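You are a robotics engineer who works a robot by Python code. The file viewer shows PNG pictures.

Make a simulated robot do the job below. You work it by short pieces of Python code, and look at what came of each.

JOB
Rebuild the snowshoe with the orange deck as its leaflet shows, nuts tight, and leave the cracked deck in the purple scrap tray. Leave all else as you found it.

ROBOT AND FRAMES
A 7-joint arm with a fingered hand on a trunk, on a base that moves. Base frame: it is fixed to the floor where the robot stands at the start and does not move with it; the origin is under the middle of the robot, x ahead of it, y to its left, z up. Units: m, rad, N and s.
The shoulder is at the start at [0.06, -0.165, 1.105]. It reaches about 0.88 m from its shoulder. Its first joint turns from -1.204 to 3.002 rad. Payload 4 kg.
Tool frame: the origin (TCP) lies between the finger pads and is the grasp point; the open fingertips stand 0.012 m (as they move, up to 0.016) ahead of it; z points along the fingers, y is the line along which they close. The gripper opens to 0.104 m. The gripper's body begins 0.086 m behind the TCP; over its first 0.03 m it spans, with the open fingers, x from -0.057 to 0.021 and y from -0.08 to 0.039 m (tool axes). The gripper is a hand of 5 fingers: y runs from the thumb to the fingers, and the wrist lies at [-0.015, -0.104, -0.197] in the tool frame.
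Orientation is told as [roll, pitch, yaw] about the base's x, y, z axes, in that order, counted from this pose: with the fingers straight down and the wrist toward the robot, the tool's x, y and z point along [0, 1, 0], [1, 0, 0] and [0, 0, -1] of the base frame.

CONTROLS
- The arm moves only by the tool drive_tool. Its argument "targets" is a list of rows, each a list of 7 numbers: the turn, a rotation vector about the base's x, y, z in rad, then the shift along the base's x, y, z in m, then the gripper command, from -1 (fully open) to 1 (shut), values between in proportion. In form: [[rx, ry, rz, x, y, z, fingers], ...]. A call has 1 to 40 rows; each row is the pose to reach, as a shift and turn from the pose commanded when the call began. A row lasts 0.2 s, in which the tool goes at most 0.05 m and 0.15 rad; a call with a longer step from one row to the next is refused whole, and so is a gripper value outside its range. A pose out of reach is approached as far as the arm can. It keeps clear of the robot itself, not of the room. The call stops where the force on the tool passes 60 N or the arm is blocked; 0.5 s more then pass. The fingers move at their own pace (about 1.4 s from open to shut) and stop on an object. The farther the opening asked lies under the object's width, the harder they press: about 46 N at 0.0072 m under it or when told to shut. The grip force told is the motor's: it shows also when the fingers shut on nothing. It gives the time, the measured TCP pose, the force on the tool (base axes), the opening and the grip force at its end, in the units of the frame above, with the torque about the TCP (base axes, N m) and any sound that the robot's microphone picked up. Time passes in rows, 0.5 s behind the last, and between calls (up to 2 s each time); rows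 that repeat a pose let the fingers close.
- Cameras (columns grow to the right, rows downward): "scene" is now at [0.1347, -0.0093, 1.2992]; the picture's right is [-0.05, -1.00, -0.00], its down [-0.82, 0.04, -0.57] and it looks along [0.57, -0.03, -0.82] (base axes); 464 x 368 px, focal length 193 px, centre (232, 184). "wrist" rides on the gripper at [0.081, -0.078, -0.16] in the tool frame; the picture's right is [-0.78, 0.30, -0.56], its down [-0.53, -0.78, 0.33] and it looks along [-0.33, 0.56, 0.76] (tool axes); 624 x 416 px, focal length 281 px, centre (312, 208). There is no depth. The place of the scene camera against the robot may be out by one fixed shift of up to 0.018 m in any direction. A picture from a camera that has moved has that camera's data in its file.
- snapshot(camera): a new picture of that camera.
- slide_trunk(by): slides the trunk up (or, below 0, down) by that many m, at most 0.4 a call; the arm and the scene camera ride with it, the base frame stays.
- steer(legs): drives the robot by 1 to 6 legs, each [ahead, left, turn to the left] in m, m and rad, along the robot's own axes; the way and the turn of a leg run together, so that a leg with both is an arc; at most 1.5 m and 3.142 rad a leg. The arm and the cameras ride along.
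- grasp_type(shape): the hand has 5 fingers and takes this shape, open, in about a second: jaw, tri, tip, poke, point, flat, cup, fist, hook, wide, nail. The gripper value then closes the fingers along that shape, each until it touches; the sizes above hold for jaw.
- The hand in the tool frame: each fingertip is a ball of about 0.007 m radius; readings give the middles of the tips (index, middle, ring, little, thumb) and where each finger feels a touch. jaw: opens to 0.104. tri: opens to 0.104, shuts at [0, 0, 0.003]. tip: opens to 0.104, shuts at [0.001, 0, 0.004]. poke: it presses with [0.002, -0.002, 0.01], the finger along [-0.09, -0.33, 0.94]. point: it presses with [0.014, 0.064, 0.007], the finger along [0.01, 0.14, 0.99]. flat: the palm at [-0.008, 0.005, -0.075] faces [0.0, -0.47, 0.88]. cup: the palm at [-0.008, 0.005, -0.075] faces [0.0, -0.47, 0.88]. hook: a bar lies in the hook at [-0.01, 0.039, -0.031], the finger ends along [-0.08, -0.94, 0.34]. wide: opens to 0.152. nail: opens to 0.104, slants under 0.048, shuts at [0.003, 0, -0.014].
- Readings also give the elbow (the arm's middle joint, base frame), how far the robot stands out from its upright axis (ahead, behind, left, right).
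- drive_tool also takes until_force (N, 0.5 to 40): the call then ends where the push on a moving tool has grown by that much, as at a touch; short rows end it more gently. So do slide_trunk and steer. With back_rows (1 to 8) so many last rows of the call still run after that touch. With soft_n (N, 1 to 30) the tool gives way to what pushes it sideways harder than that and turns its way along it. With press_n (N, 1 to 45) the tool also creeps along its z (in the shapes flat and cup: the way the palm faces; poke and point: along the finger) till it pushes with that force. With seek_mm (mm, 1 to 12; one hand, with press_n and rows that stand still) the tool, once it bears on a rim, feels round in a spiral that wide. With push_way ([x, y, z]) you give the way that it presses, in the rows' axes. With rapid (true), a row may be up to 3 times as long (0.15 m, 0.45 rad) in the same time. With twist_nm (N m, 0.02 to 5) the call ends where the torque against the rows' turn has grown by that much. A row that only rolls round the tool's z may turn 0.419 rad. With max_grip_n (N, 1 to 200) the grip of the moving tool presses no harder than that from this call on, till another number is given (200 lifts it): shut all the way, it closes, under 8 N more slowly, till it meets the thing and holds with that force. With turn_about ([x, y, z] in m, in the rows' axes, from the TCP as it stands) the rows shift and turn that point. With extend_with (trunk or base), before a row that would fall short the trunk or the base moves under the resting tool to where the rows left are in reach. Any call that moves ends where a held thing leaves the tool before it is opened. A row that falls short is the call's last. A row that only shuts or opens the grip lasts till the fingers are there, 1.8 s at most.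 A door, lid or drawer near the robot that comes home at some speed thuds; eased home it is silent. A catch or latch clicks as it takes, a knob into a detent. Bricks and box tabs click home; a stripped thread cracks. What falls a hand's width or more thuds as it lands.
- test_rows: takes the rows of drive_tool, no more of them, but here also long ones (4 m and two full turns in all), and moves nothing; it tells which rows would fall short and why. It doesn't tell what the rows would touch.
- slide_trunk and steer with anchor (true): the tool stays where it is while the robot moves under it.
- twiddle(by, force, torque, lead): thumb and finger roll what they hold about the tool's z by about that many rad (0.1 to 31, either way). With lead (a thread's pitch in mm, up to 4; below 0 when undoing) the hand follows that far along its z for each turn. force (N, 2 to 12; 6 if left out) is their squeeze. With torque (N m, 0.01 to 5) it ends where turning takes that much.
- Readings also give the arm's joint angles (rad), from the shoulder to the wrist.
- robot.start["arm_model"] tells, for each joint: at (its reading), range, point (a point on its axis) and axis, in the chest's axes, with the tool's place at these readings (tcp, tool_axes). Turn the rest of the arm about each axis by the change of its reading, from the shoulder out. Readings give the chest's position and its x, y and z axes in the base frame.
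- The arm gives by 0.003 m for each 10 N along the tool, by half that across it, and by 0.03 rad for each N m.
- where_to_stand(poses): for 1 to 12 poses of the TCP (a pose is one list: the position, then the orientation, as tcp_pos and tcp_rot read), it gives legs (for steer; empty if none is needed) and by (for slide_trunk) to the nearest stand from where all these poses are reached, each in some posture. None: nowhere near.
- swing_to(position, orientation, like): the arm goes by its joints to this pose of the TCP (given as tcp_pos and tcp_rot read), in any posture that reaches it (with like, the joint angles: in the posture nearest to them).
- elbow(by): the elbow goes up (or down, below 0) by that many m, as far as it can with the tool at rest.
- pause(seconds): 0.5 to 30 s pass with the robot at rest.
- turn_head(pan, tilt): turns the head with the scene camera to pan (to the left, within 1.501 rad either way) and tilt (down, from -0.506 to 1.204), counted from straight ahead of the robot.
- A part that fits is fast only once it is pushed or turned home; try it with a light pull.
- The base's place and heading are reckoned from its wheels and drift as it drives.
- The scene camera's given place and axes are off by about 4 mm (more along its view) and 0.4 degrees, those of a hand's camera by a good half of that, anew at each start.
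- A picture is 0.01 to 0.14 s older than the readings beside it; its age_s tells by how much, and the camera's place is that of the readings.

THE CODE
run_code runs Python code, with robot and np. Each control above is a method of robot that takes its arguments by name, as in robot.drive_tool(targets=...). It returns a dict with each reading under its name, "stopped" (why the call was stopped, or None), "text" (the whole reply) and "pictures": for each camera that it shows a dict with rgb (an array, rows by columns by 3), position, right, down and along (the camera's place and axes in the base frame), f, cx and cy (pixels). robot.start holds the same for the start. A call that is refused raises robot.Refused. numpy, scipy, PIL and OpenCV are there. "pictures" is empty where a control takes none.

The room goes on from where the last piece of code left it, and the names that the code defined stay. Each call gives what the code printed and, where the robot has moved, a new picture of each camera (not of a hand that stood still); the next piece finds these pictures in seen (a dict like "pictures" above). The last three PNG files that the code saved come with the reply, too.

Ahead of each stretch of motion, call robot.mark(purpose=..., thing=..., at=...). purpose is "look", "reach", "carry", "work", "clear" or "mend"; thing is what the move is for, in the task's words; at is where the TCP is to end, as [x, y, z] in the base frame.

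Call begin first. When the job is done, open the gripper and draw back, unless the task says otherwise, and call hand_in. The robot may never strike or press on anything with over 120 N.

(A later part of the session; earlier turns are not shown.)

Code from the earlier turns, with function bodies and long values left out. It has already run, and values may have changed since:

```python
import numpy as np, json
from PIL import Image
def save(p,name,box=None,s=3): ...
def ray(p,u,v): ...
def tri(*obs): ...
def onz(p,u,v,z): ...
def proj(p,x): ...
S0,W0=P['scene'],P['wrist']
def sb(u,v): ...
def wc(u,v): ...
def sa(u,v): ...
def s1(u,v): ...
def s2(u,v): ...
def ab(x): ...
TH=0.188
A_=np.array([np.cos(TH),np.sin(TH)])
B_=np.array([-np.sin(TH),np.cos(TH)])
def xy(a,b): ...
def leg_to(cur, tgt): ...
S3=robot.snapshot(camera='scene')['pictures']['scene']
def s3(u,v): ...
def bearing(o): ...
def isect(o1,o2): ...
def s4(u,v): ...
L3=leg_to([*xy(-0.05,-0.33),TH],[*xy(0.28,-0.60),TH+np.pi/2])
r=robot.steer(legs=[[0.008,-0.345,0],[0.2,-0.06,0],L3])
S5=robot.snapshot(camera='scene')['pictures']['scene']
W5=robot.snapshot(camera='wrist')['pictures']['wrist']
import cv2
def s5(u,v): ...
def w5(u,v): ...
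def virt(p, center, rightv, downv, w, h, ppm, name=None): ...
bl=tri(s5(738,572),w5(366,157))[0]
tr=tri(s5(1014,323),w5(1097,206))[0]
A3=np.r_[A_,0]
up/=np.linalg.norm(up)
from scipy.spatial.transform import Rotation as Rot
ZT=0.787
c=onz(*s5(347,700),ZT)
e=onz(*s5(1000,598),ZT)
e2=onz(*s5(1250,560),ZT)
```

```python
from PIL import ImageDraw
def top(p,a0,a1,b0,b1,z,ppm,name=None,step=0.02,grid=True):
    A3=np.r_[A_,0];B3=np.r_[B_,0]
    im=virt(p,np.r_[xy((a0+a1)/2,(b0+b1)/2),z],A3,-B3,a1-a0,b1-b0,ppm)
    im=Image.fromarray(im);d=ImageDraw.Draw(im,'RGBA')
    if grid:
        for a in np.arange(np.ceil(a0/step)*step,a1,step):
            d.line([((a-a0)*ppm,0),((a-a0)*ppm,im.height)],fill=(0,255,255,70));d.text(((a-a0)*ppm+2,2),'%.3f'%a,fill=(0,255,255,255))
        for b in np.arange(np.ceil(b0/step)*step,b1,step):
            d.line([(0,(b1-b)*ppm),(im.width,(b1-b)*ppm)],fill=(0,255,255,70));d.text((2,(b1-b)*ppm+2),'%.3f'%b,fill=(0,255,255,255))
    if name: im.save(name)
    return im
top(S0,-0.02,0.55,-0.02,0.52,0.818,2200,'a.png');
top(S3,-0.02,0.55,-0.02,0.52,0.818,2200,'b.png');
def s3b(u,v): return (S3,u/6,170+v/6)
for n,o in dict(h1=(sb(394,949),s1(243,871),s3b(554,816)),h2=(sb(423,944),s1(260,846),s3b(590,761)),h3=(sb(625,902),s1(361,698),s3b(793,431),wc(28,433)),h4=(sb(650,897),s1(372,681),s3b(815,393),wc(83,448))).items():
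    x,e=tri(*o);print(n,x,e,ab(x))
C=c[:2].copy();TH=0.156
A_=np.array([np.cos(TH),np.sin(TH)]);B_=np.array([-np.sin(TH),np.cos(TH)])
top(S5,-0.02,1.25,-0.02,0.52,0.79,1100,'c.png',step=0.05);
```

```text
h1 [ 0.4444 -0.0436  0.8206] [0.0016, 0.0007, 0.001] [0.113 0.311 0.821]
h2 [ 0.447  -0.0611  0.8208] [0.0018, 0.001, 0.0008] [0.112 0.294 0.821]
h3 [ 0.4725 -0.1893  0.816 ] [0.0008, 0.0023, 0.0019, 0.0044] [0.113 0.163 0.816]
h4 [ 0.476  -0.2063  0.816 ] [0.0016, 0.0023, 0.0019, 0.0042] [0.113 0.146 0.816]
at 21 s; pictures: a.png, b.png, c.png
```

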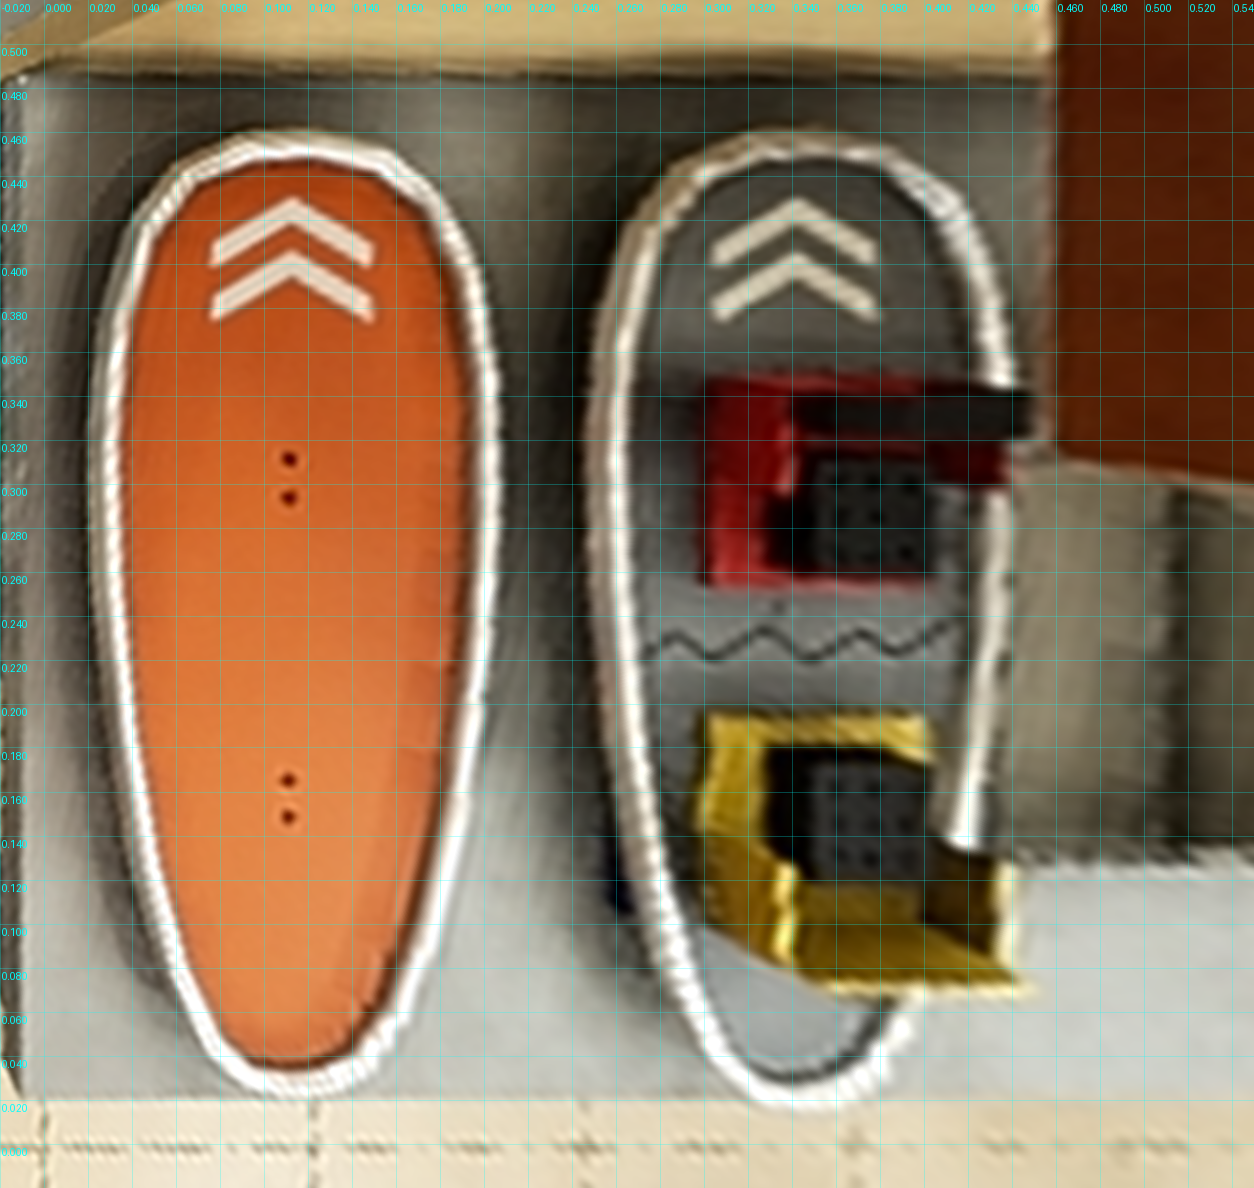

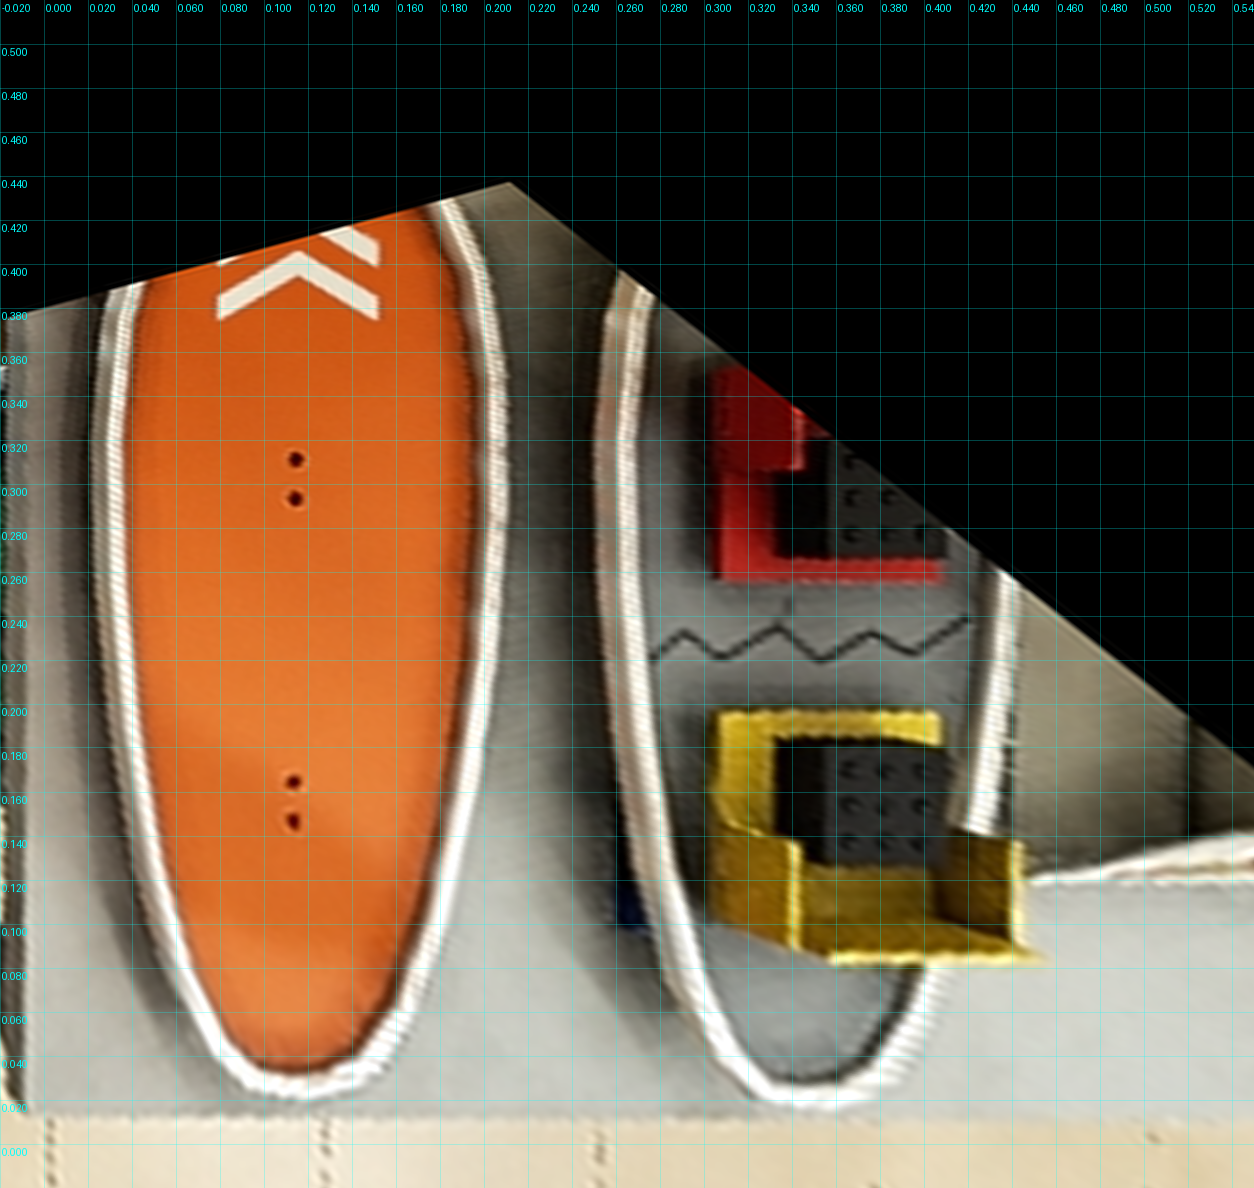

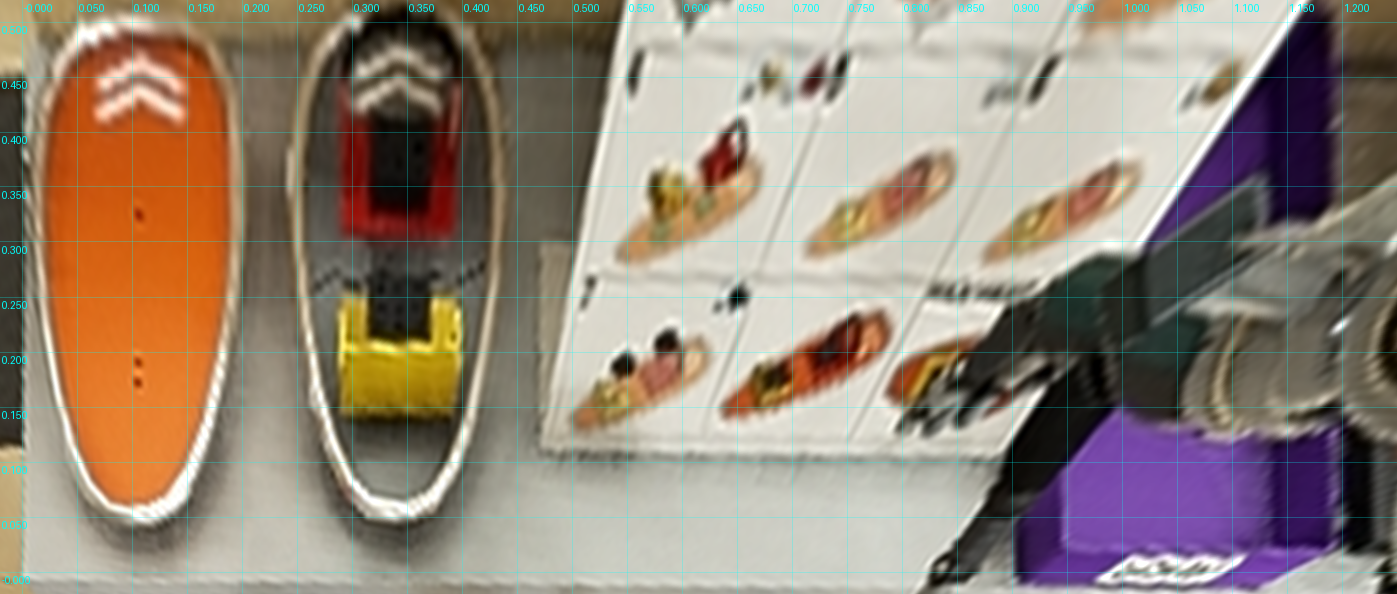

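```python
from scipy.optimize import least_squares
AM=robot.start['arm_model']
q0=np.array(AM['at']);QR=np.array(AM['range']);PT=np.array(AM['point']);AX=np.array(AM['axis']);AX/=np.linalg.norm(AX,axis=1)[:,None]
T0=np.array(AM['tcp']);RT0=np.array(AM['tool_axes']).T
R0=np.array([[0,1,0],[1,0,0],[0,0,-1.]]).T
def fk(q,full=False):
    R=np.eye(3);t=np.zeros(3);pts=[]
    for i in range(7):
        pts.append(R@PT[i]+t)
        Ri=Rot.from_rotvec(AX[i]*(q[i]-q0[i])).as_matrix()
        t=R@(PT[i]-Ri@PT[i])+t;R=R@Ri
    if full: return R@T0+t,R@RT0,np.array(pts)
    return R@T0+t,R@RT0
def ik(p,R,qi,w=0.01):
    def f(q):
        x,Rr=fk(q);return np.r_[x-p,0.3*Rot.from_matrix(Rr@R.T).as_rotvec(),w*0.1*(q-qi)]
    s=least_squares(f,np.clip(qi,QR[:,0]+.061,QR[:,1]-.061),bounds=(QR[:,0]+.06,QR[:,1]-.06))
    return s.x,np.linalg.norm(s.fun[:6])
def Rz(t): return Rot.from_rotvec([0,0,t]).as_matrix()
def Rx(t): return Rot.from_rotvec([t,0,0]).as_matrix()
def Ry(t): return Rot.from_rotvec([0,t,0]).as_matrix()
RD=Rz(np.pi/2)@R0   # fingers down, tool y along +b (table frame)
def HR(yaw=0,pitch=0,roll=0): # degrees; pitch>0 lifts the fingers along tool y
    return Rz(np.radians(yaw))@Rx(np.radians(pitch))@Ry(np.radians(roll))@RD
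print(np.linalg.norm(PT[3]-PT[1]),np.linalg.norm(PT[5]-PT[3]),np.linalg.norm(PT[6]-PT[5]), RT0.T@(PT[5]-T0),RT0.T@(PT[6]-T0))
def chk(stand,zc,poses):
    out=[]
    for n,(p,R) in poses.items():
        Rc=Rz(np.pi/2);pc=Rc.T@(np.array(p)-np.r_[stand,zc])
        q,e=ik(pc,Rc.T@R,q0);pts=fk(q,True)[2]@Rc.T+np.r_[stand,zc]
        print('  %-10s err %.4f'%(n,e),q.round(2),'elbow',pts[3].round(2),'wrist',pts[5].round(2))
poses={'heel0':([.335,.15,.85],HR(0)),'heel90':([.335,.15,.85],HR(90)),'toe0':([.335,.30,.85],HR(0)),'toe90':([.335,.30,.85],HR(90)),
 'park90':([.5,.05,.8],HR(90)),'park0':([.5,.05,.8],HR(0)),'parkR90':([.85,.05,.8],HR(90)),'parkR0':([.85,.05,.8],HR(0)),'orange':([.195,.24,.82],HR(90)),'tray':([1.11,.24,.82],HR(90)),'tray0':([1.02,.04,.82],HR(0,45))}
for st in ([.36,-.32],[.42,-.32],[.3,-.34]):
    print(st);chk(st,1.105,poses)
```

```text
0.34060315618032666 0.32065161780349716 0.05504125725308244 [-0.01495077 -0.1044256  -0.19725928] [-0.01494893 -0.07133093 -0.15327756]
[0.36, -0.32]
  heel0      err 0.0000 [ 0.82  0.35 -0.99  2.13 -2.78  1.9  -2.03] elbow [ 0.62 -0.02  0.89] wrist [0.35 0.05 1.05]
  heel90     err 0.0674 [ 2.12  0.38 -2.51  2.05 -1.73  0.07 -2.94] elbow [0.64 0.02 1.26] wrist [0.43 0.09 1.03]
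  toe0       err 0.0000 [ 0.99  0.27 -0.94  1.59 -2.7   1.58 -2.24] elbow [0.6  0.02 0.93] wrist [0.35 0.2  1.05]
  toe90      err 0.1301 [ 2.01  0.31 -2.51  1.73 -1.77  0.01 -2.94] elbow [0.61 0.04 1.23] wrist [0.42 0.18 1.01]
  park90     err 0.0921 [ 1.94  0.93 -2.51  2.35 -2.19  0.4  -2.94] elbow [ 0.79 -0.06  1.17] wrist [0.53 0.   0.98]
  park0      err 0.0247 [ 0.31  0.91 -0.66  2.45 -2.71  1.57 -2.13] elbow [ 0.78 -0.18  0.9 ] wrist [ 0.51 -0.03  0.99]
  parkR90    err 0.0000 [-0.92  2.3  -0.47  1.28 -2.8  -1.27 -2.69] elbow [ 0.78 -0.08  1.23] wrist [0.95 0.06 1.  ]
  parkR0     err 0.0000 [-0.1   2.09 -0.85  1.9  -2.03 -0.1  -2.34] elbow [ 0.82 -0.23  1.26] wrist [ 0.86 -0.05  1.  ]
  orange     err 0.0896 [ 1.94  0.03 -2.42  1.63 -1.57  0.05 -2.94] elbow [0.52 0.06 1.22] wrist [0.31 0.16 0.99]
  tray       err 0.1916 [-1.09  2.2  -0.3   0.66 -2.8  -1.36 -2.6 ] elbow [ 0.8  -0.08  1.18] wrist [1.04 0.1  1.08]
  tray0      err 0.0050 [-1.09  1.14  0.67  1.18 -2.8  -0.77 -2.16] elbow [ 0.84 -0.37  1.03] wrist [ 1.04 -0.17  0.88]
[0.42, -0.32]
  heel0      err 0.0000 [ 0.89  0.21 -1.09  2.01 -2.8   1.92 -1.94] elbow [0.63 0.01 0.9 ] wrist [0.35 0.05 1.05]
  heel90     err 0.0339 [ 2.11  0.2  -2.51  1.82 -2.8  -0.26 -1.73] elbow [0.64 0.03 1.26] wrist [0.44 0.15 1.04]
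  toe0       err 0.0000 [ 1.03  0.13 -0.99  1.48 -2.75  1.59 -2.18] elbow [0.61 0.04 0.94] wrist [0.35 0.2  1.05]
  toe90      err 0.0670 [ 1.88  0.14 -2.51  1.21 -2.8  -0.63 -1.77] elbow [0.62 0.06 1.2 ] wrist [0.46 0.28 1.02]
  park90     err 0.0573 [ 1.97  0.79 -2.51  2.31 -2.08  0.3  -2.94] elbow [ 0.81 -0.03  1.19] wrist [0.57 0.02 0.99]
  park0      err 0.0165 [ 0.58  0.77 -1.02  2.45 -2.8   1.74 -1.93] elbow [ 0.81 -0.11  0.9 ] wrist [ 0.51 -0.04  0.99]
  parkR90    err 0.0000 [-0.82  2.36 -0.46  1.51 -2.8  -1.1  -2.66] elbow [ 0.83 -0.08  1.25] wrist [0.95 0.06 1.  ]
  parkR0     err 0.0000 [ 0.54  1.91 -1.16  2.08 -2.08  0.31 -2.47] elbow [ 0.91 -0.3   1.19] wrist [ 0.86 -0.05  1.  ]
  orange     err 0.0907 [ 1.85 -0.03 -2.27  1.51 -1.57  0.19 -2.94] elbow [0.56 0.07 1.19] wrist [0.31 0.16 1.  ]
  tray       err 0.1576 [-1.09  2.25 -0.28  0.71 -2.8  -1.37 -2.56] elbow [ 0.85 -0.07  1.19] wrist [1.08 0.12 1.08]
  tray0      err 0.0174 [-1.09  1.01  0.7   1.45 -2.8  -0.61 -2.27] elbow [ 0.88 -0.4   1.02] wrist [ 1.03 -0.17  0.87]
[0.3, -0.34]
  heel0      err 0.0000 [ 0.78  0.52 -0.88  2.15 -2.7   1.8  -2.11] elbow [ 0.62 -0.06  0.9 ] wrist [0.35 0.05 1.05]
  heel90     err 0.0914 [ 2.09  0.54 -2.51  2.08 -1.86  0.15 -2.94] elbow [ 0.63 -0.02  1.24] wrist [0.41 0.07 1.02]
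  toe0       err 0.0000 [ 0.98  0.38 -0.88  1.58 -2.64  1.52 -2.34] elbow [ 0.57 -0.01  0.94] wrist [0.35 0.2  1.05]
  toe90      err 0.1487 [ 1.98  0.43 -2.51  1.73 -1.89  0.03 -2.94] elbow [0.59 0.01 1.22] wrist [0.41 0.16 1.  ]
  park90     err 0.1330 [ 1.9   1.03 -2.51  2.32 -2.28  0.44 -2.94] elbow [ 0.75 -0.1   1.15] wrist [ 0.5  -0.02  0.97]
  park0      err 0.0031 [ 0.14  1.16 -0.46  2.45 -2.6   1.33 -2.13] elbow [ 0.77 -0.24  0.97] wrist [ 0.52 -0.05  1.  ]
  parkR90    err 0.0072 [-1.09  2.23 -0.37  0.95 -2.8  -1.45 -2.66] elbow [ 0.73 -0.09  1.18] wrist [0.95 0.06 1.  ]
  parkR0     err 0.0345 [ 0.18  1.92 -0.94  1.79 -1.57  0.14 -2.94] elbow [ 0.78 -0.29  1.21] wrist [ 0.83 -0.06  0.99]
  orange     err 0.0528 [ 1.89  0.12 -2.51  1.35 -2.8  -0.49 -1.78] elbow [0.49 0.05 1.2 ] wrist [0.32 0.23 1.  ]
  tray       err 0.2373 [-1.09  2.18 -0.31  0.62 -2.8  -1.31 -2.63] elbow [ 0.74 -0.1   1.18] wrist [1.   0.07 1.09]
  tray0      err 0.0000 [-0.18  1.54 -0.9   0.79 -2.05 -1.14 -2.28] elbow [ 0.8  -0.27  1.08] wrist [ 1.03 -0.17  0.89]
at 21 s; pictures: none, as the robot has not moved
```

```python
qf=q0.copy();qf[4]+=np.pi;qf[5]*=-1;qf[6]+=np.pi
print(fk(q0)[0],fk(qf)[0])
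def chk(stand,zc,poses,qi):
    for n,(p,R) in poses.items():
        Rc=Rz(np.pi/2);pc=Rc.T@(np.array(p)-np.r_[stand,zc])
        q,e=ik(pc,Rc.T@R,qi);pts=fk(q,True)[2]@Rc.T+np.r_[stand,zc]
        print('  %-10s err %.4f'%(n,e),q.round(2),'elbow',pts[3].round(2),'wrist',pts[5].round(2))
poses['heel-90']=([.335,.15,.85],HR(-90));poses['orangeL']=([.02,.24,.82],HR(-90));poses['orange0']=([.11,.03,.82],HR(0,45))
for st,zc in (([.36,-.32],1.105),([.36,-.32],1.25),([.25,-.33],1.25)):
  for qi in (q0,qf):
    print(st,zc,'flip' if qi is qf else 'now');chk(st,zc,poses,qi)
```

```text
9  0.44 -1.58  0.9 ] elbow [0.6  0.02 0.93] wrist [0.35 0.2  1.05]
  toe90      err 0.0000 [ 1.09  0.23 -0.76  1.09  1.35 -1.51 -0.96] elbow [0.59 0.04 0.97] wrist [0.44 0.31 1.05]
  park90     err 0.0000 [ 0.39  1.04 -0.53  2.13  1.58 -1.31 -0.83] elbow [ 0.81 -0.18  0.95] wrist [0.6  0.06 1.  ]
  park0      err 0.0247 [ 0.34  0.94 -0.7   2.45  0.44 -1.56  1.05] elbow [ 0.79 -0.18  0.91] wrist [ 0.51 -0.03  0.99]
  parkR90    err 0.0000 [ 0.07  1.17  0.14  1.28  1.76 -1.83 -1.78] elbow [ 0.84 -0.23  0.98] wrist [0.95 0.06 1.  ]
  parkR0     err 0.0000 [ 0.58  1.91 -1.22  1.9   1.67 -0.27  0.02] elbow [ 0.85 -0.31  1.19] wrist [ 0.86 -0.05  1.  ]
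  orange     err 0.0000 [ 1.03  0.05 -0.91  1.19  1.24 -1.36 -0.71] elbow [0.52 0.04 0.94] wrist [0.3  0.25 1.02]
  tray       err 0.1680 [ 1.33  0.96 -0.44  0.12  1.03 -1.7  -2.43] elbow [ 0.79 -0.06  1.08] wrist [1.05 0.13 1.05]
  tray0      err 0.0000 [-0.1   0.62  1.21  1.21  1.66 -1.25 -1.31] elbow [ 0.74 -0.28  0.84] wrist [ 1.03 -0.17  0.89]
  heel-90    err 0.0001 [ 1.98 -0.07 -2.24  1.57  1.94 -1.57  2.94] elbow [0.48 0.05 1.23] wrist [0.23 0.14 1.05]
  orangeL    err 0.1502 [ 1.42 -0.34 -1.57  0.94  1.21 -1.84  2.79] elbow [0.39 0.05 1.06] wrist [0.09 0.16 1.04]
  orange0    err 0.0000 [ 0.54 -0.22 -1.7   1.73 -0.92 -1.91  1.36] elbow [ 0.43 -0.1   0.82] wrist [ 0.12 -0.18  0.89]
[0.36, -0.32] 1.25 now
  heel0      err 0.0000 [ 0.98  0.49 -1.56  1.94 -2.8   1.46 -1.62] elbow [ 0.66 -0.01  1.08] wrist [0.35 0.05 1.05]
  heel90     err 0.0433 [ 1.74  0.35 -2.51  1.8  -1.95  0.02 -2.94] elbow [0.63 0.06 1.29] wrist [0.43 0.12 1.04]
  toe0       err 0.0000 [ 0.86  0.29 -1.13  1.41 -2.8   1.26 -2.12] elbow [ 0.6  -0.    1.04] wrist [0.35 0.2  1.05]
  toe90      err 0.0625 [ 1.57  0.22 -2.51  1.06 -2.8  -0.59 -2.02] elbow [0.58 0.07 1.24] wrist [0.46 0.28 1.02]
  park90     err 0.0555 [ 1.53  0.89 -2.51  2.   -2.49  0.1  -2.94] elbow [ 0.78 -0.04  1.23] wrist [0.58 0.02 0.98]
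  park0      err 0.0425 [ 1.52  0.74 -2.42  2.2  -2.8   1.13 -1.13] elbow [ 0.74 -0.    1.22] wrist [ 0.49 -0.02  1.02]
  parkR90    err 0.0586 [-1.09  2.16 -0.29  1.37 -2.8  -0.94 -2.8 ] elbow [ 0.81 -0.09  1.32] wrist [0.93 0.02 1.04]
  parkR0     err 0.0002 [ 0.41  1.61 -1.31  1.66 -2.63  0.06 -2.07] elbow [ 0.86 -0.25  1.25] wrist [ 0.87 -0.05  1.  ]
  orange     err 0.0409 [ 1.56 -0.04 -2.51  1.11 -2.8  -0.38 -1.86] elbow [0.49 0.08 1.23] wrist [0.32 0.23 1.01]
  tray       err 0.2414 [-1.09  2.14 -0.27  0.91 -2.8  -1.05 -2.73] elbow [ 0.81 -0.09  1.32] wrist [1.02 0.07 1.14]
  tray0      err 0.0000 [-0.22  1.18 -0.61  0.67 -2.35 -1.1  -2.41] elbow [ 0.83 -0.28  1.11] wrist [ 1.03 -0.17  0.89]
  heel-90    err 0.0000 [ 1.23  0.08 -1.75  1.39 -2.    1.95 -0.2 ] elbow [0.53 0.06 1.13] wrist [0.23 0.14 1.05]
  orangeL    err 0.1636 [ 1.13 -0.34 -1.57  0.85 -2.22  1.69 -0.38] elbow [0.39 0.02 1.12] wrist [0.1  0.15 1.06]
  orange0    err 0.2611 [-0.2   0.05 -0.66  1.48 -2.8  -0.24 -2.94] elbow [ 0.53 -0.31  0.91] wrist [ 0.34 -0.08  0.81]
[0.36, -0.32] 1.25 flip
  heel0      err 0.0000 [ 0.49  0.36 -1.01  1.94  0.06 -1.55  1.05] elbow [ 0.63 -0.1   0.97] wrist [0.35 0.05 1.05]
  heel90     err 0.0000 [ 0.67  0.48 -0.91  1.64  1.25 -1.23 -0.79] elbow [ 0.67 -0.06  1.02] wrist [0.44 0.16 1.05]
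  toe0       err 0.0000 [ 0.76  0.23 -0.95  1.41  0.23 -1.29  0.89] elbow [ 0.58 -0.02  1.02] wrist [0.35 0.2  1.05]
  toe90      err 0.0000 [ 0.93  0.16 -0.77  0.86  1.28 -1.32 -1.22] elbow [0.56 0.02 1.06] wrist [0.44 0.31 1.05]
  park90     err 0.0000 [ 0.25  0.93 -0.69  1.88  1.43 -1.09 -1.09] elbow [ 0.79 -0.19  1.05] wrist [0.6  0.06 1.  ]
  park0      err 0.0000 [-0.07  0.81 -0.67  2.23  0.03 -1.21  0.99] elbow [ 0.76 -0.26  1.01] wrist [ 0.51 -0.05  1.  ]
  parkR90    err 0.0000 [ 0.19  1.04 -0.18  1.    1.69 -1.62 -2.05] elbow [ 0.81 -0.21  1.08] wrist [0.95 0.06 1.  ]
  parkR0     err 0.0002 [ 0.41  1.61 -1.31  1.66  0.51 -0.06  1.07] elbow [ 0.86 -0.25  1.25] wrist [ 0.87 -0.05  1.  ]
  orange     err 0.0000 [ 0.86 -0.02 -0.93  0.93  1.17 -1.15 -0.98] elbow [0.5  0.   1.04] wrist [0.3  0.25 1.02]
  tray       err 0.1885 [ 1.07  0.93 -0.79  0.12  1.55 -1.46 -2.49] elbow [ 0.78 -0.07  1.16] wrist [1.03 0.12 1.08]
  tray0      err 0.0000 [-0.22  1.18 -0.61  0.67  0.79  1.1   0.73] elbow [ 0.83 -0.28  1.11] wrist [ 1.03 -0.17  0.89]
  heel-90    err 0.0006 [ 1.23  0.08 -1.75  1.39  1.14 -1.95  2.94] elbow [0.53 0.06 1.13] wrist [0.23 0.14 1.05]
  orangeL    err 0.1636 [ 1.13 -0.34 -1.57  0.85  0.92 -1.69  2.76] elbow [0.39 0.02 1.12] wrist [0.1  0.15 1.06]
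  orange0    err 0.0000 [ 0.4  -0.2  -1.79  1.33 -0.97 -1.72  1.73] elbow [ 0.44 -0.14  0.95] wrist [ 0.12 -0.18  0.89]
[0.25, -0.33] 1.25 now
  heel0      err 0.0001 [ 0.81  0.79 -1.34  2.03 -2.8   1.29 -1.83] elbow [ 0.64 -0.09  1.08] wrist [0.35 0.05 1.05]
  heel90     err 0.0763 [ 1.71  0.64 -2.51  1.88 -2.2   0.06 -2.94] elbow [0.6  0.01 1.28] wrist [0.41 0.09 1.03]
  toe0       err 0.0000 [ 0.7   0.44 -0.84  1.49 -2.78  1.21 -2.39] elbow [ 0.54 -0.06  1.02] wrist [0.35 0.2  1.05]
  toe90      err 0.0781 [ 1.51  0.38 -2.51  0.93 -2.8  -0.78 -2.15] elbow [0.53 0.05 1.22] wrist [0.47 0.28 1.  ]
  park90     err 0.0981 [ 1.43  1.09 -2.51  1.75 -2.8  -0.24 -2.84] elbow [ 0.71 -0.11  1.21] wrist [0.58 0.   0.94]
  park0      err 0.0001 [-0.4   0.6   0.    2.15 -2.8   1.05 -2.78] elbow [ 0.6  -0.36  0.99] wrist [ 0.52 -0.05  1.  ]
  parkR90    err 0.1005 [-1.09  2.09 -0.35  1.16 -2.8  -1.07 -2.85] elbow [ 0.71 -0.12  1.31] wrist [ 0.89 -0.01  1.07]
  parkR0     err 0.0081 [-1.09  1.74 -0.    1.27 -2.59 -0.32 -1.93] elbow [ 0.75 -0.21  1.26] wrist [ 0.86 -0.06  1.  ]
  orange     err 0.0463 [ 1.57  0.19 -2.51  1.22 -2.8  -0.42 -2.03] elbow [0.46 0.06 1.24] wrist [0.32 0.23 1.  ]
  tray       err 0.3068 [-1.09  2.09 -0.29  0.81 -2.8  -1.04 -2.78] elbow [ 0.71 -0.12  1.31] wrist [0.94 0.03 1.15]
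  tray0      err 0.0557 [ 0.21  1.07 -0.98  0.12 -2.45 -1.2  -2.14] elbow [ 0.7  -0.22  1.08] wrist [ 0.97 -0.18  0.92]
  heel-90    err 0.0000 [ 1.19  0.39 -1.69  1.6  -2.12  1.95 -0.31] elbow [0.52 0.03 1.13] wrist [0.23 0.14 1.05]
  orangeL    err 0.0897 [ 1.14 -0.34 -1.57  0.72 -2.26  1.76 -0.49] elbow [0.28 0.01 1.12] wrist [0.01 0.17 1.05]
  orange0    err 0.2204 [-0.36  0.23 -0.48  1.79 -2.8  -0.08 -2.94] elbow [ 0.48 -0.37  0.93] wrist [ 0.33 -0.11  0.85]
[0.25, -0.33] 1.25 flip
  heel0      err 0.0000 [ 0.39  0.62 -0.81  2.03  0.21 -1.4   0.93] elbow [ 0.6  -0.15  0.99] wrist [0.35 0.05 1.05]
  heel90     err 0.0000 [ 0.59  0.66 -0.75  1.63  1.4  -1.3  -1.01] elbow [ 0.61 -0.11  1.03] wrist [0.44 0.16 1.05]
  toe0       err 0.0000 [ 0.7   0.44 -0.84  1.49  0.36 -1.21  0.75] elbow [ 0.54 -0.06  1.02] wrist [0.35 0.2  1.05]
  toe90      err 0.0000 [ 0.93  0.31 -0.68  0.82  1.34 -1.41 -1.39] elbow [0.5  0.   1.07] wrist [0.44 0.31 1.05]
  park90     err 0.0000 [ 0.1   1.01 -0.43  1.71  1.62 -1.21 -1.4 ] elbow [ 0.7  -0.23  1.07] wrist [0.6  0.06 1.  ]
  park0      err 0.0000 [-0.32  0.99 -0.3   2.15  0.27 -0.92  0.83] elbow [ 0.69 -0.31  1.06] wrist [ 0.51 -0.05  1.  ]
  parkR90    err 0.0213 [ 0.83  0.93 -0.36  0.12  1.31 -1.73 -2.57] elbow [ 0.68 -0.11  1.13] wrist [0.93 0.05 1.01]
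  parkR0     err 0.0000 [-0.34  0.96  0.4   1.22  1.44 -0.85 -0.71] elbow [ 0.69 -0.32  1.07] wrist [ 0.86 -0.05  1.  ]
  orange     err 0.0000 [ 0.81  0.21 -0.86  1.08  1.26 -1.24 -1.08] elbow [ 0.47 -0.02  1.03] wrist [0.3  0.25 1.02]
  tray       err 0.2638 [ 1.06  0.99 -0.75  0.12  1.5  -1.37 -2.56] elbow [ 0.69 -0.09  1.17] wrist [0.95 0.08 1.09]
  tray0      err 0.0557 [ 0.21  1.07 -0.99  0.12  0.7   1.2   1.  ] elbow [ 0.7  -0.22  1.08] wrist [ 0.97 -0.18  0.92]
  heel-90    err 0.0000 [ 1.19  0.39 -1.69  1.6   1.02 -1.95  2.83] elbow [0.52 0.03 1.13] wrist [0.23 0.14 1.05]
  orangeL    err 0.0897 [ 1.14 -0.34 -1.57  0.72  0.89 -1.76  2.65] elbow [0.28 0.01 1.12] wrist [0.01 0.17 1.05]
  orange0    err 0.0000 [ 0.3   0.15 -1.64  1.67 -1.14 -1.61  1.64] elbow [ 0.44 -0.17  0.93] wrist [ 0.12 -0.18  0.89]
at 21 s; pictures: none, as the robot has not moved
```

```python
def Rpose(rot): return Rot.from_euler('xyz',rot).as_matrix()@R0
def RT(): return Rz(TH)
def toW(p): return np.r_[xy(p[0],p[1]),p[2]]
def toT(x): 
    d=np.array(x[:2])-C; return np.array([d@A_,d@B_,x[2]])
Rw=Rpose(r['tcp_rot']);
CP=Rw.T@(W5['position']-np.array(r['tcp_pos']));CR=Rw.T@np.c_[W5['right'],W5['down'],W5['along']]
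print(CP,CR.T)
def camT(p,R):
    M=R@CR;return dict(position=np.array(p)+R@CP,right=M[:,0],down=M[:,1],along=M[:,2],f=280.8,cx=312.,cy=208.)
hm=np.zeros((416,624),np.uint8);cv2.fillPoly(hm,[np.array([(310,180),(385,153),(410,156),(560,268),(624,268),(624,416),(465,416),(400,310),(275,368),(258,345),(340,250),(365,232),(330,215)])],1)
free=cv2.distanceTransform(np.pad(1-hm,1),cv2.DIST_L2,3)[1:-1,1:-1]
blT,trT=toT(bl),toT(tr);print(blT,trT,toT([*r['robot x, y, heading'][:2],0]))
upT=np.array([0,trT[1]-blT[1],trT[2]-blT[2]])
G=np.array([blT+np.array([(trT[0]-blT[0])*s,0,0])+upT*t for s in np.linspace(.03,.97,7) for t in np.linspace(.03,.88,5)])
rng=np.random.default_rng(0);best=[]
for i in range(60000):
    x=np.r_[rng.uniform(.55,.9),rng.uniform(-.2,.03),rng.uniform(.88,1.1),rng.uniform(-35,40),rng.uniform(0,45),rng.uniform(-20,20)]
    cm=camT(x[:3],HR(*x[3:]));d=G-cm['position'];z=d@cm['along'];u=312+280.8*d@cm['right']/z;v=208+280.8*d@cm['down']/z
    if z.min()<.05 or u.min()<3 or u.max()>620 or v.min()<3 or v.max()>412: continue
    if free[v.astype(int),u.astype(int)].min()<3: continue
    best.append((z.mean(),x.round(3)))
best.sort(key=lambda t:t[0])
for b in best[:10]: print(b)
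```

```text
[ 0.08052445 -0.07770245 -0.16032676] [[-0.774782    0.29679628 -0.55821974]
 [-0.53698899 -0.77493492  0.33331684]
 [-0.3336778   0.55803733  0.7598317 ]]
[0.47267821 0.10837697 0.7965    ] [0.88387884 0.25517213 1.0487    ] [ 0.28149297 -0.59809792  0.        ]
(np.float64(0.39092041676000017), array([ 8.3000e-01,  2.4000e-02,  1.0750e+00,  2.5109e+01,  2.6912e+01,
       -6.3620e+00]))
(np.float64(0.40262105618884475), array([ 8.4500e-01,  2.2000e-02,  1.0990e+00,  3.6703e+01,  2.6590e+01,
       -1.6754e+01]))
(np.float64(0.4032183255906702), array([ 8.1400e-01, -7.0000e-03,  1.0730e+00,  2.6295e+01,  3.3588e+01,
       -1.0792e+01]))
(np.float64(0.40474501875957436), array([8.5700e-01, 8.0000e-03, 1.0460e+00, 2.1147e+01, 3.7644e+01,
       4.8030e+00]))
(np.float64(0.40483501540984385), array([ 8.1700e-01, -3.1000e-02,  1.0270e+00,  2.7640e+01,  3.7189e+01,
       -1.4978e+01]))
(np.float64(0.4055080329785373), array([ 8.4800e-01,  3.0000e-03,  1.0990e+00, -7.8540e+00,  9.7120e+00,
        1.5608e+01]))
(np.float64(0.4061966944150631), array([ 8.9700e-01,  2.5000e-02,  1.0570e+00,  3.9686e+01,  4.1433e+01,
       -9.1660e+00]))
(np.float64(0.4062878274768887), array([ 8.4400e-01,  4.0000e-03,  1.0630e+00,  3.6516e+01,  2.9108e+01,
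       -1.6395e+01]))
(np.float64(0.4064361974497169), array([ 8.2600e-01,  2.0000e-03,  1.0960e+00, -1.2344e+01,  1.0885e+01,
        1.8796e+01]))
(np.float64(0.4077047320600641), array([ 8.7900e-01, -1.5000e-02,  1.0170e+00,  3.4088e+01,  4.1056e+01,
       -1.3362e+01]))
at 21 s; pictures: none, as the robot has not moved
```

```python
def rotof(RTab): return Rot.from_matrix(Rz(TH)@RTab@R0.T).as_euler('xyz')
robot.mark(purpose="reach",thing="black pad on the heel binding",at=toW([.36,.12,.97]).tolist())
r=robot.slide_trunk(by=0.12);print(r['text'])
S6=robot.snapshot(camera='scene')['pictures']['scene'];W6=robot.snapshot(camera='wrist')['pictures']['wrist']
cp=np.array(r['chest position']);Rc=np.array(r['chest axes']).T
tp=[.33,-.165,.98];tR=HR(80)
q,e=ik(Rc.T@(toW(tp)-cp),Rc.T@Rz(TH)@tR,np.array([0.6,0.6,-0.8,1.7,1.35,-1.3,-0.9]));print(q.round(2),e)
# preview of the joint path
qa=np.array(r['joint angles'])
for s in np.linspace(0,1,9):
    x,Rr,pts=fk(qa+(q-qa)*s,True);print(toT(Rc@x+cp).round(2),toT(Rc@pts[3]+cp).round(2),toT(Rc@pts[5]+cp).round(2))
save(S6,'a.png',(230,110,360,230),9)
```

```text
time_s: 23.4
tcp_pos: [1.0623, -0.3505, 1.073]
tcp_rot: [0.003, 0.005, 1.731]
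ft_force: [0.0, 0.0, -0.2]
moment: [-0.01, 0.0, 0.01]
width: 0.1037
grip_force: 0.0
shape: jaw
fingertips: [[0.0059, 0.0585, 0.0025], [-0.0111, 0.0586, 0.0043], [-0.0281, 0.0596, 0.0006], [-0.0422, 0.0564, -0.0196], [0.0005, -0.0593, 0.0024]]
joint angles: [0.55, 1.408, -0.298, 1.948, -1.88, 1.274, -2.7]
elbow: [1.2448, -0.7165, 1.1839]
trunk travel left (down, up): [-0.72, 0.19]
robot x, y, heading: [0.772, -0.9018, 1.735]
stands out: [0.576, 0.24, 0.24, 0.574]
chest position: [0.7764, -0.9007, 1.2243]
chest axes: [[-0.1603, 0.9871, -0.0017], [-0.9871, -0.1603, 0.0041], [0.0038, 0.0023, 1.0]]
head pan, tilt: [-0.202, 0.7]
[ 0.73  0.72 -0.67  2.06  1.38 -1.45 -0.39] 3.7809937348732162e-06
[ 0.65 -0.1   1.08] [ 0.78 -0.49  1.18] [ 0.67 -0.2   1.27]
[ 0.51 -0.08  1.12] [ 0.77 -0.47  1.16] [ 0.65 -0.19  1.25]
[ 0.43 -0.07  1.22] [ 0.76 -0.46  1.14] [ 0.62 -0.18  1.23]
[ 0.43 -0.05  1.3 ] [ 0.75 -0.44  1.11] [ 0.6  -0.18  1.22]
[0.48 0.   1.31] [ 0.74 -0.42  1.1 ] [ 0.57 -0.17  1.2 ]
[0.5  0.05 1.24] [ 0.72 -0.4   1.08] [ 0.54 -0.17  1.19]
[0.46 0.05 1.12] [ 0.7  -0.38  1.06] [ 0.5  -0.16  1.18]
[ 0.39 -0.03  1.02] [ 0.68 -0.37  1.05] [ 0.47 -0.16  1.18]
[ 0.33 -0.16  0.98] [ 0.66 -0.35  1.04] [ 0.44 -0.17  1.18]
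at 23 s; pictures: scene, wrist, a.png
```

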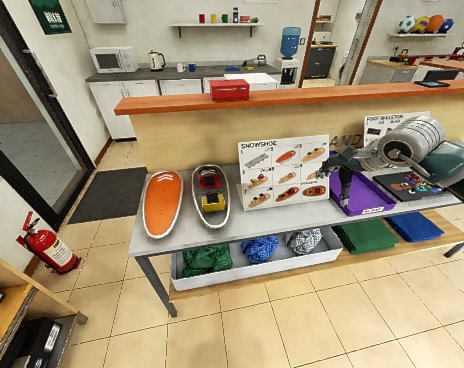

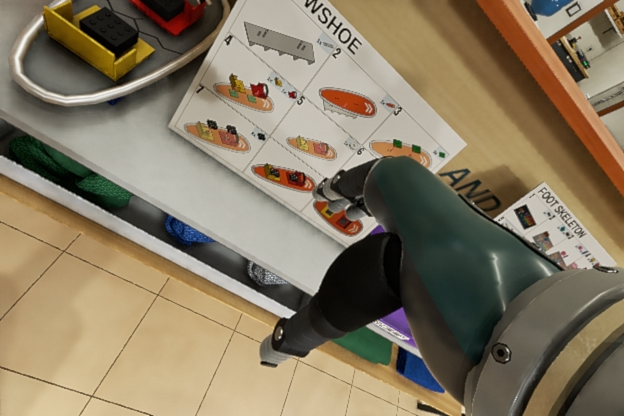

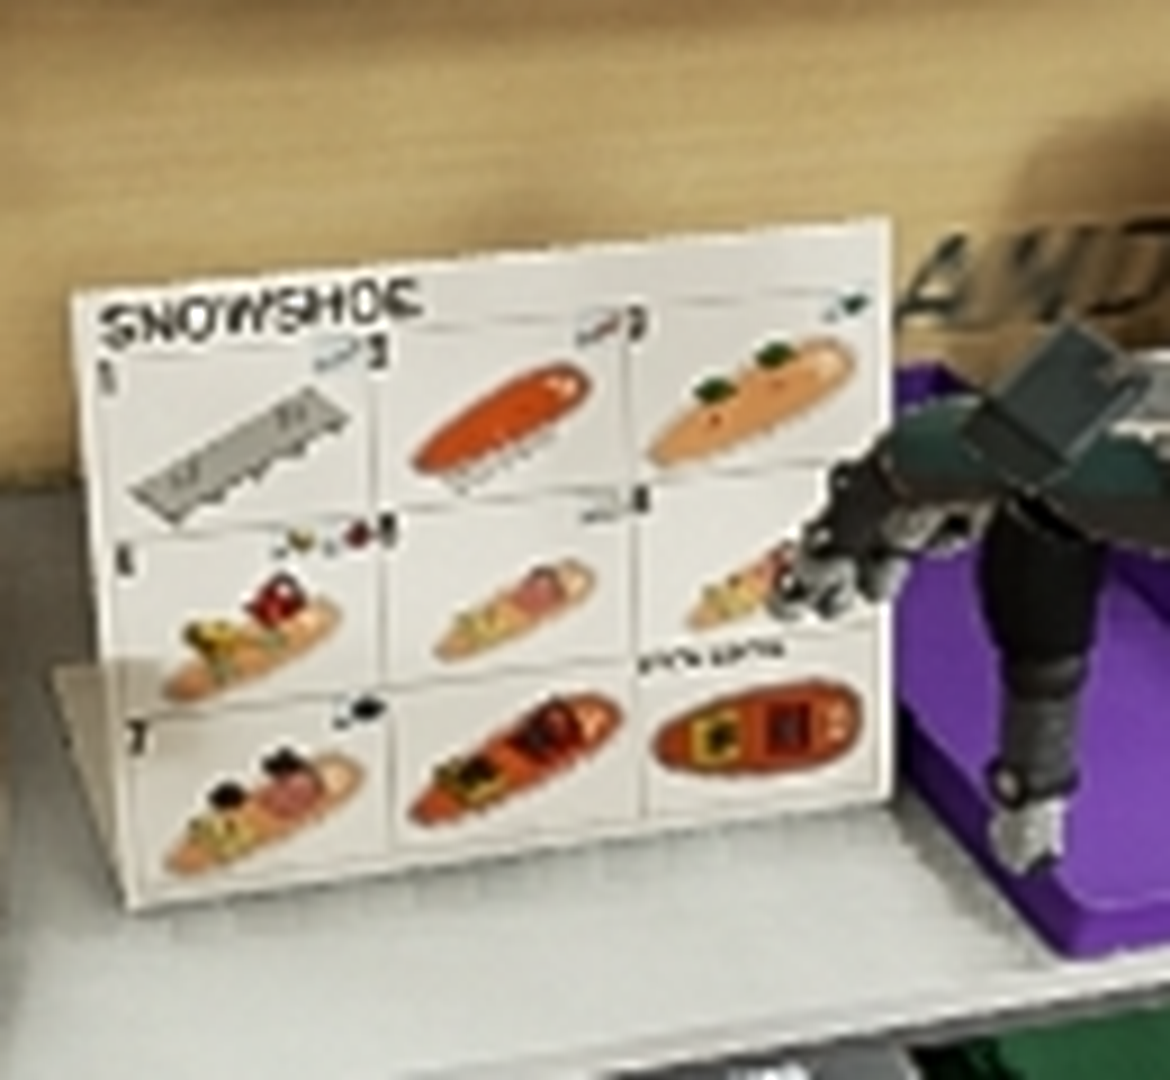

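```python
virt(W6,(bl+tr)/2,np.r_[A_,0],-up,.44,.34,3200,'a.png');
try:
    r=robot.swing_to(position=toW(tp).tolist(),orientation=rotof(tR).tolist(),like=q.tolist());print(r['text'])
except robot.Refused as ex: print('refused',ex)
```

```text
time_s: 28.9
tcp_pos: [0.7531, -0.4664, 0.9797]
tcp_rot: [0.002, 0.0, 3.12]
ft_force: [0.5, -0.1, 0.0]
moment: [0.0, -0.01, 0.0]
width: 0.1037
grip_force: 0.0
shape: jaw
fingertips: [[0.0059, 0.0585, 0.0025], [-0.0111, 0.0586, 0.0043], [-0.0281, 0.0596, 0.0006], [-0.0422, 0.0564, -0.0196], [0.0005, -0.0593, 0.0024]]
joint angles: [0.73, 0.717, -0.67, 2.068, 1.374, -1.454, -0.382]
elbow: [1.1055, -0.5982, 1.0353]
trunk travel left (down, up): [-0.72, 0.19]
robot x, y, heading: [0.772, -0.9018, 1.735]
stands out: [0.501, 0.24, 0.24, 0.46]
chest position: [0.7748, -0.9008, 1.2249]
chest axes: [[-0.1603, 0.9871, -0.0022], [-0.9871, -0.1603, 0.0024], [0.002, 0.0026, 1.0]]
head pan, tilt: [-0.202, 0.7]
at 29 s; pictures: scene, wrist, a.png
```

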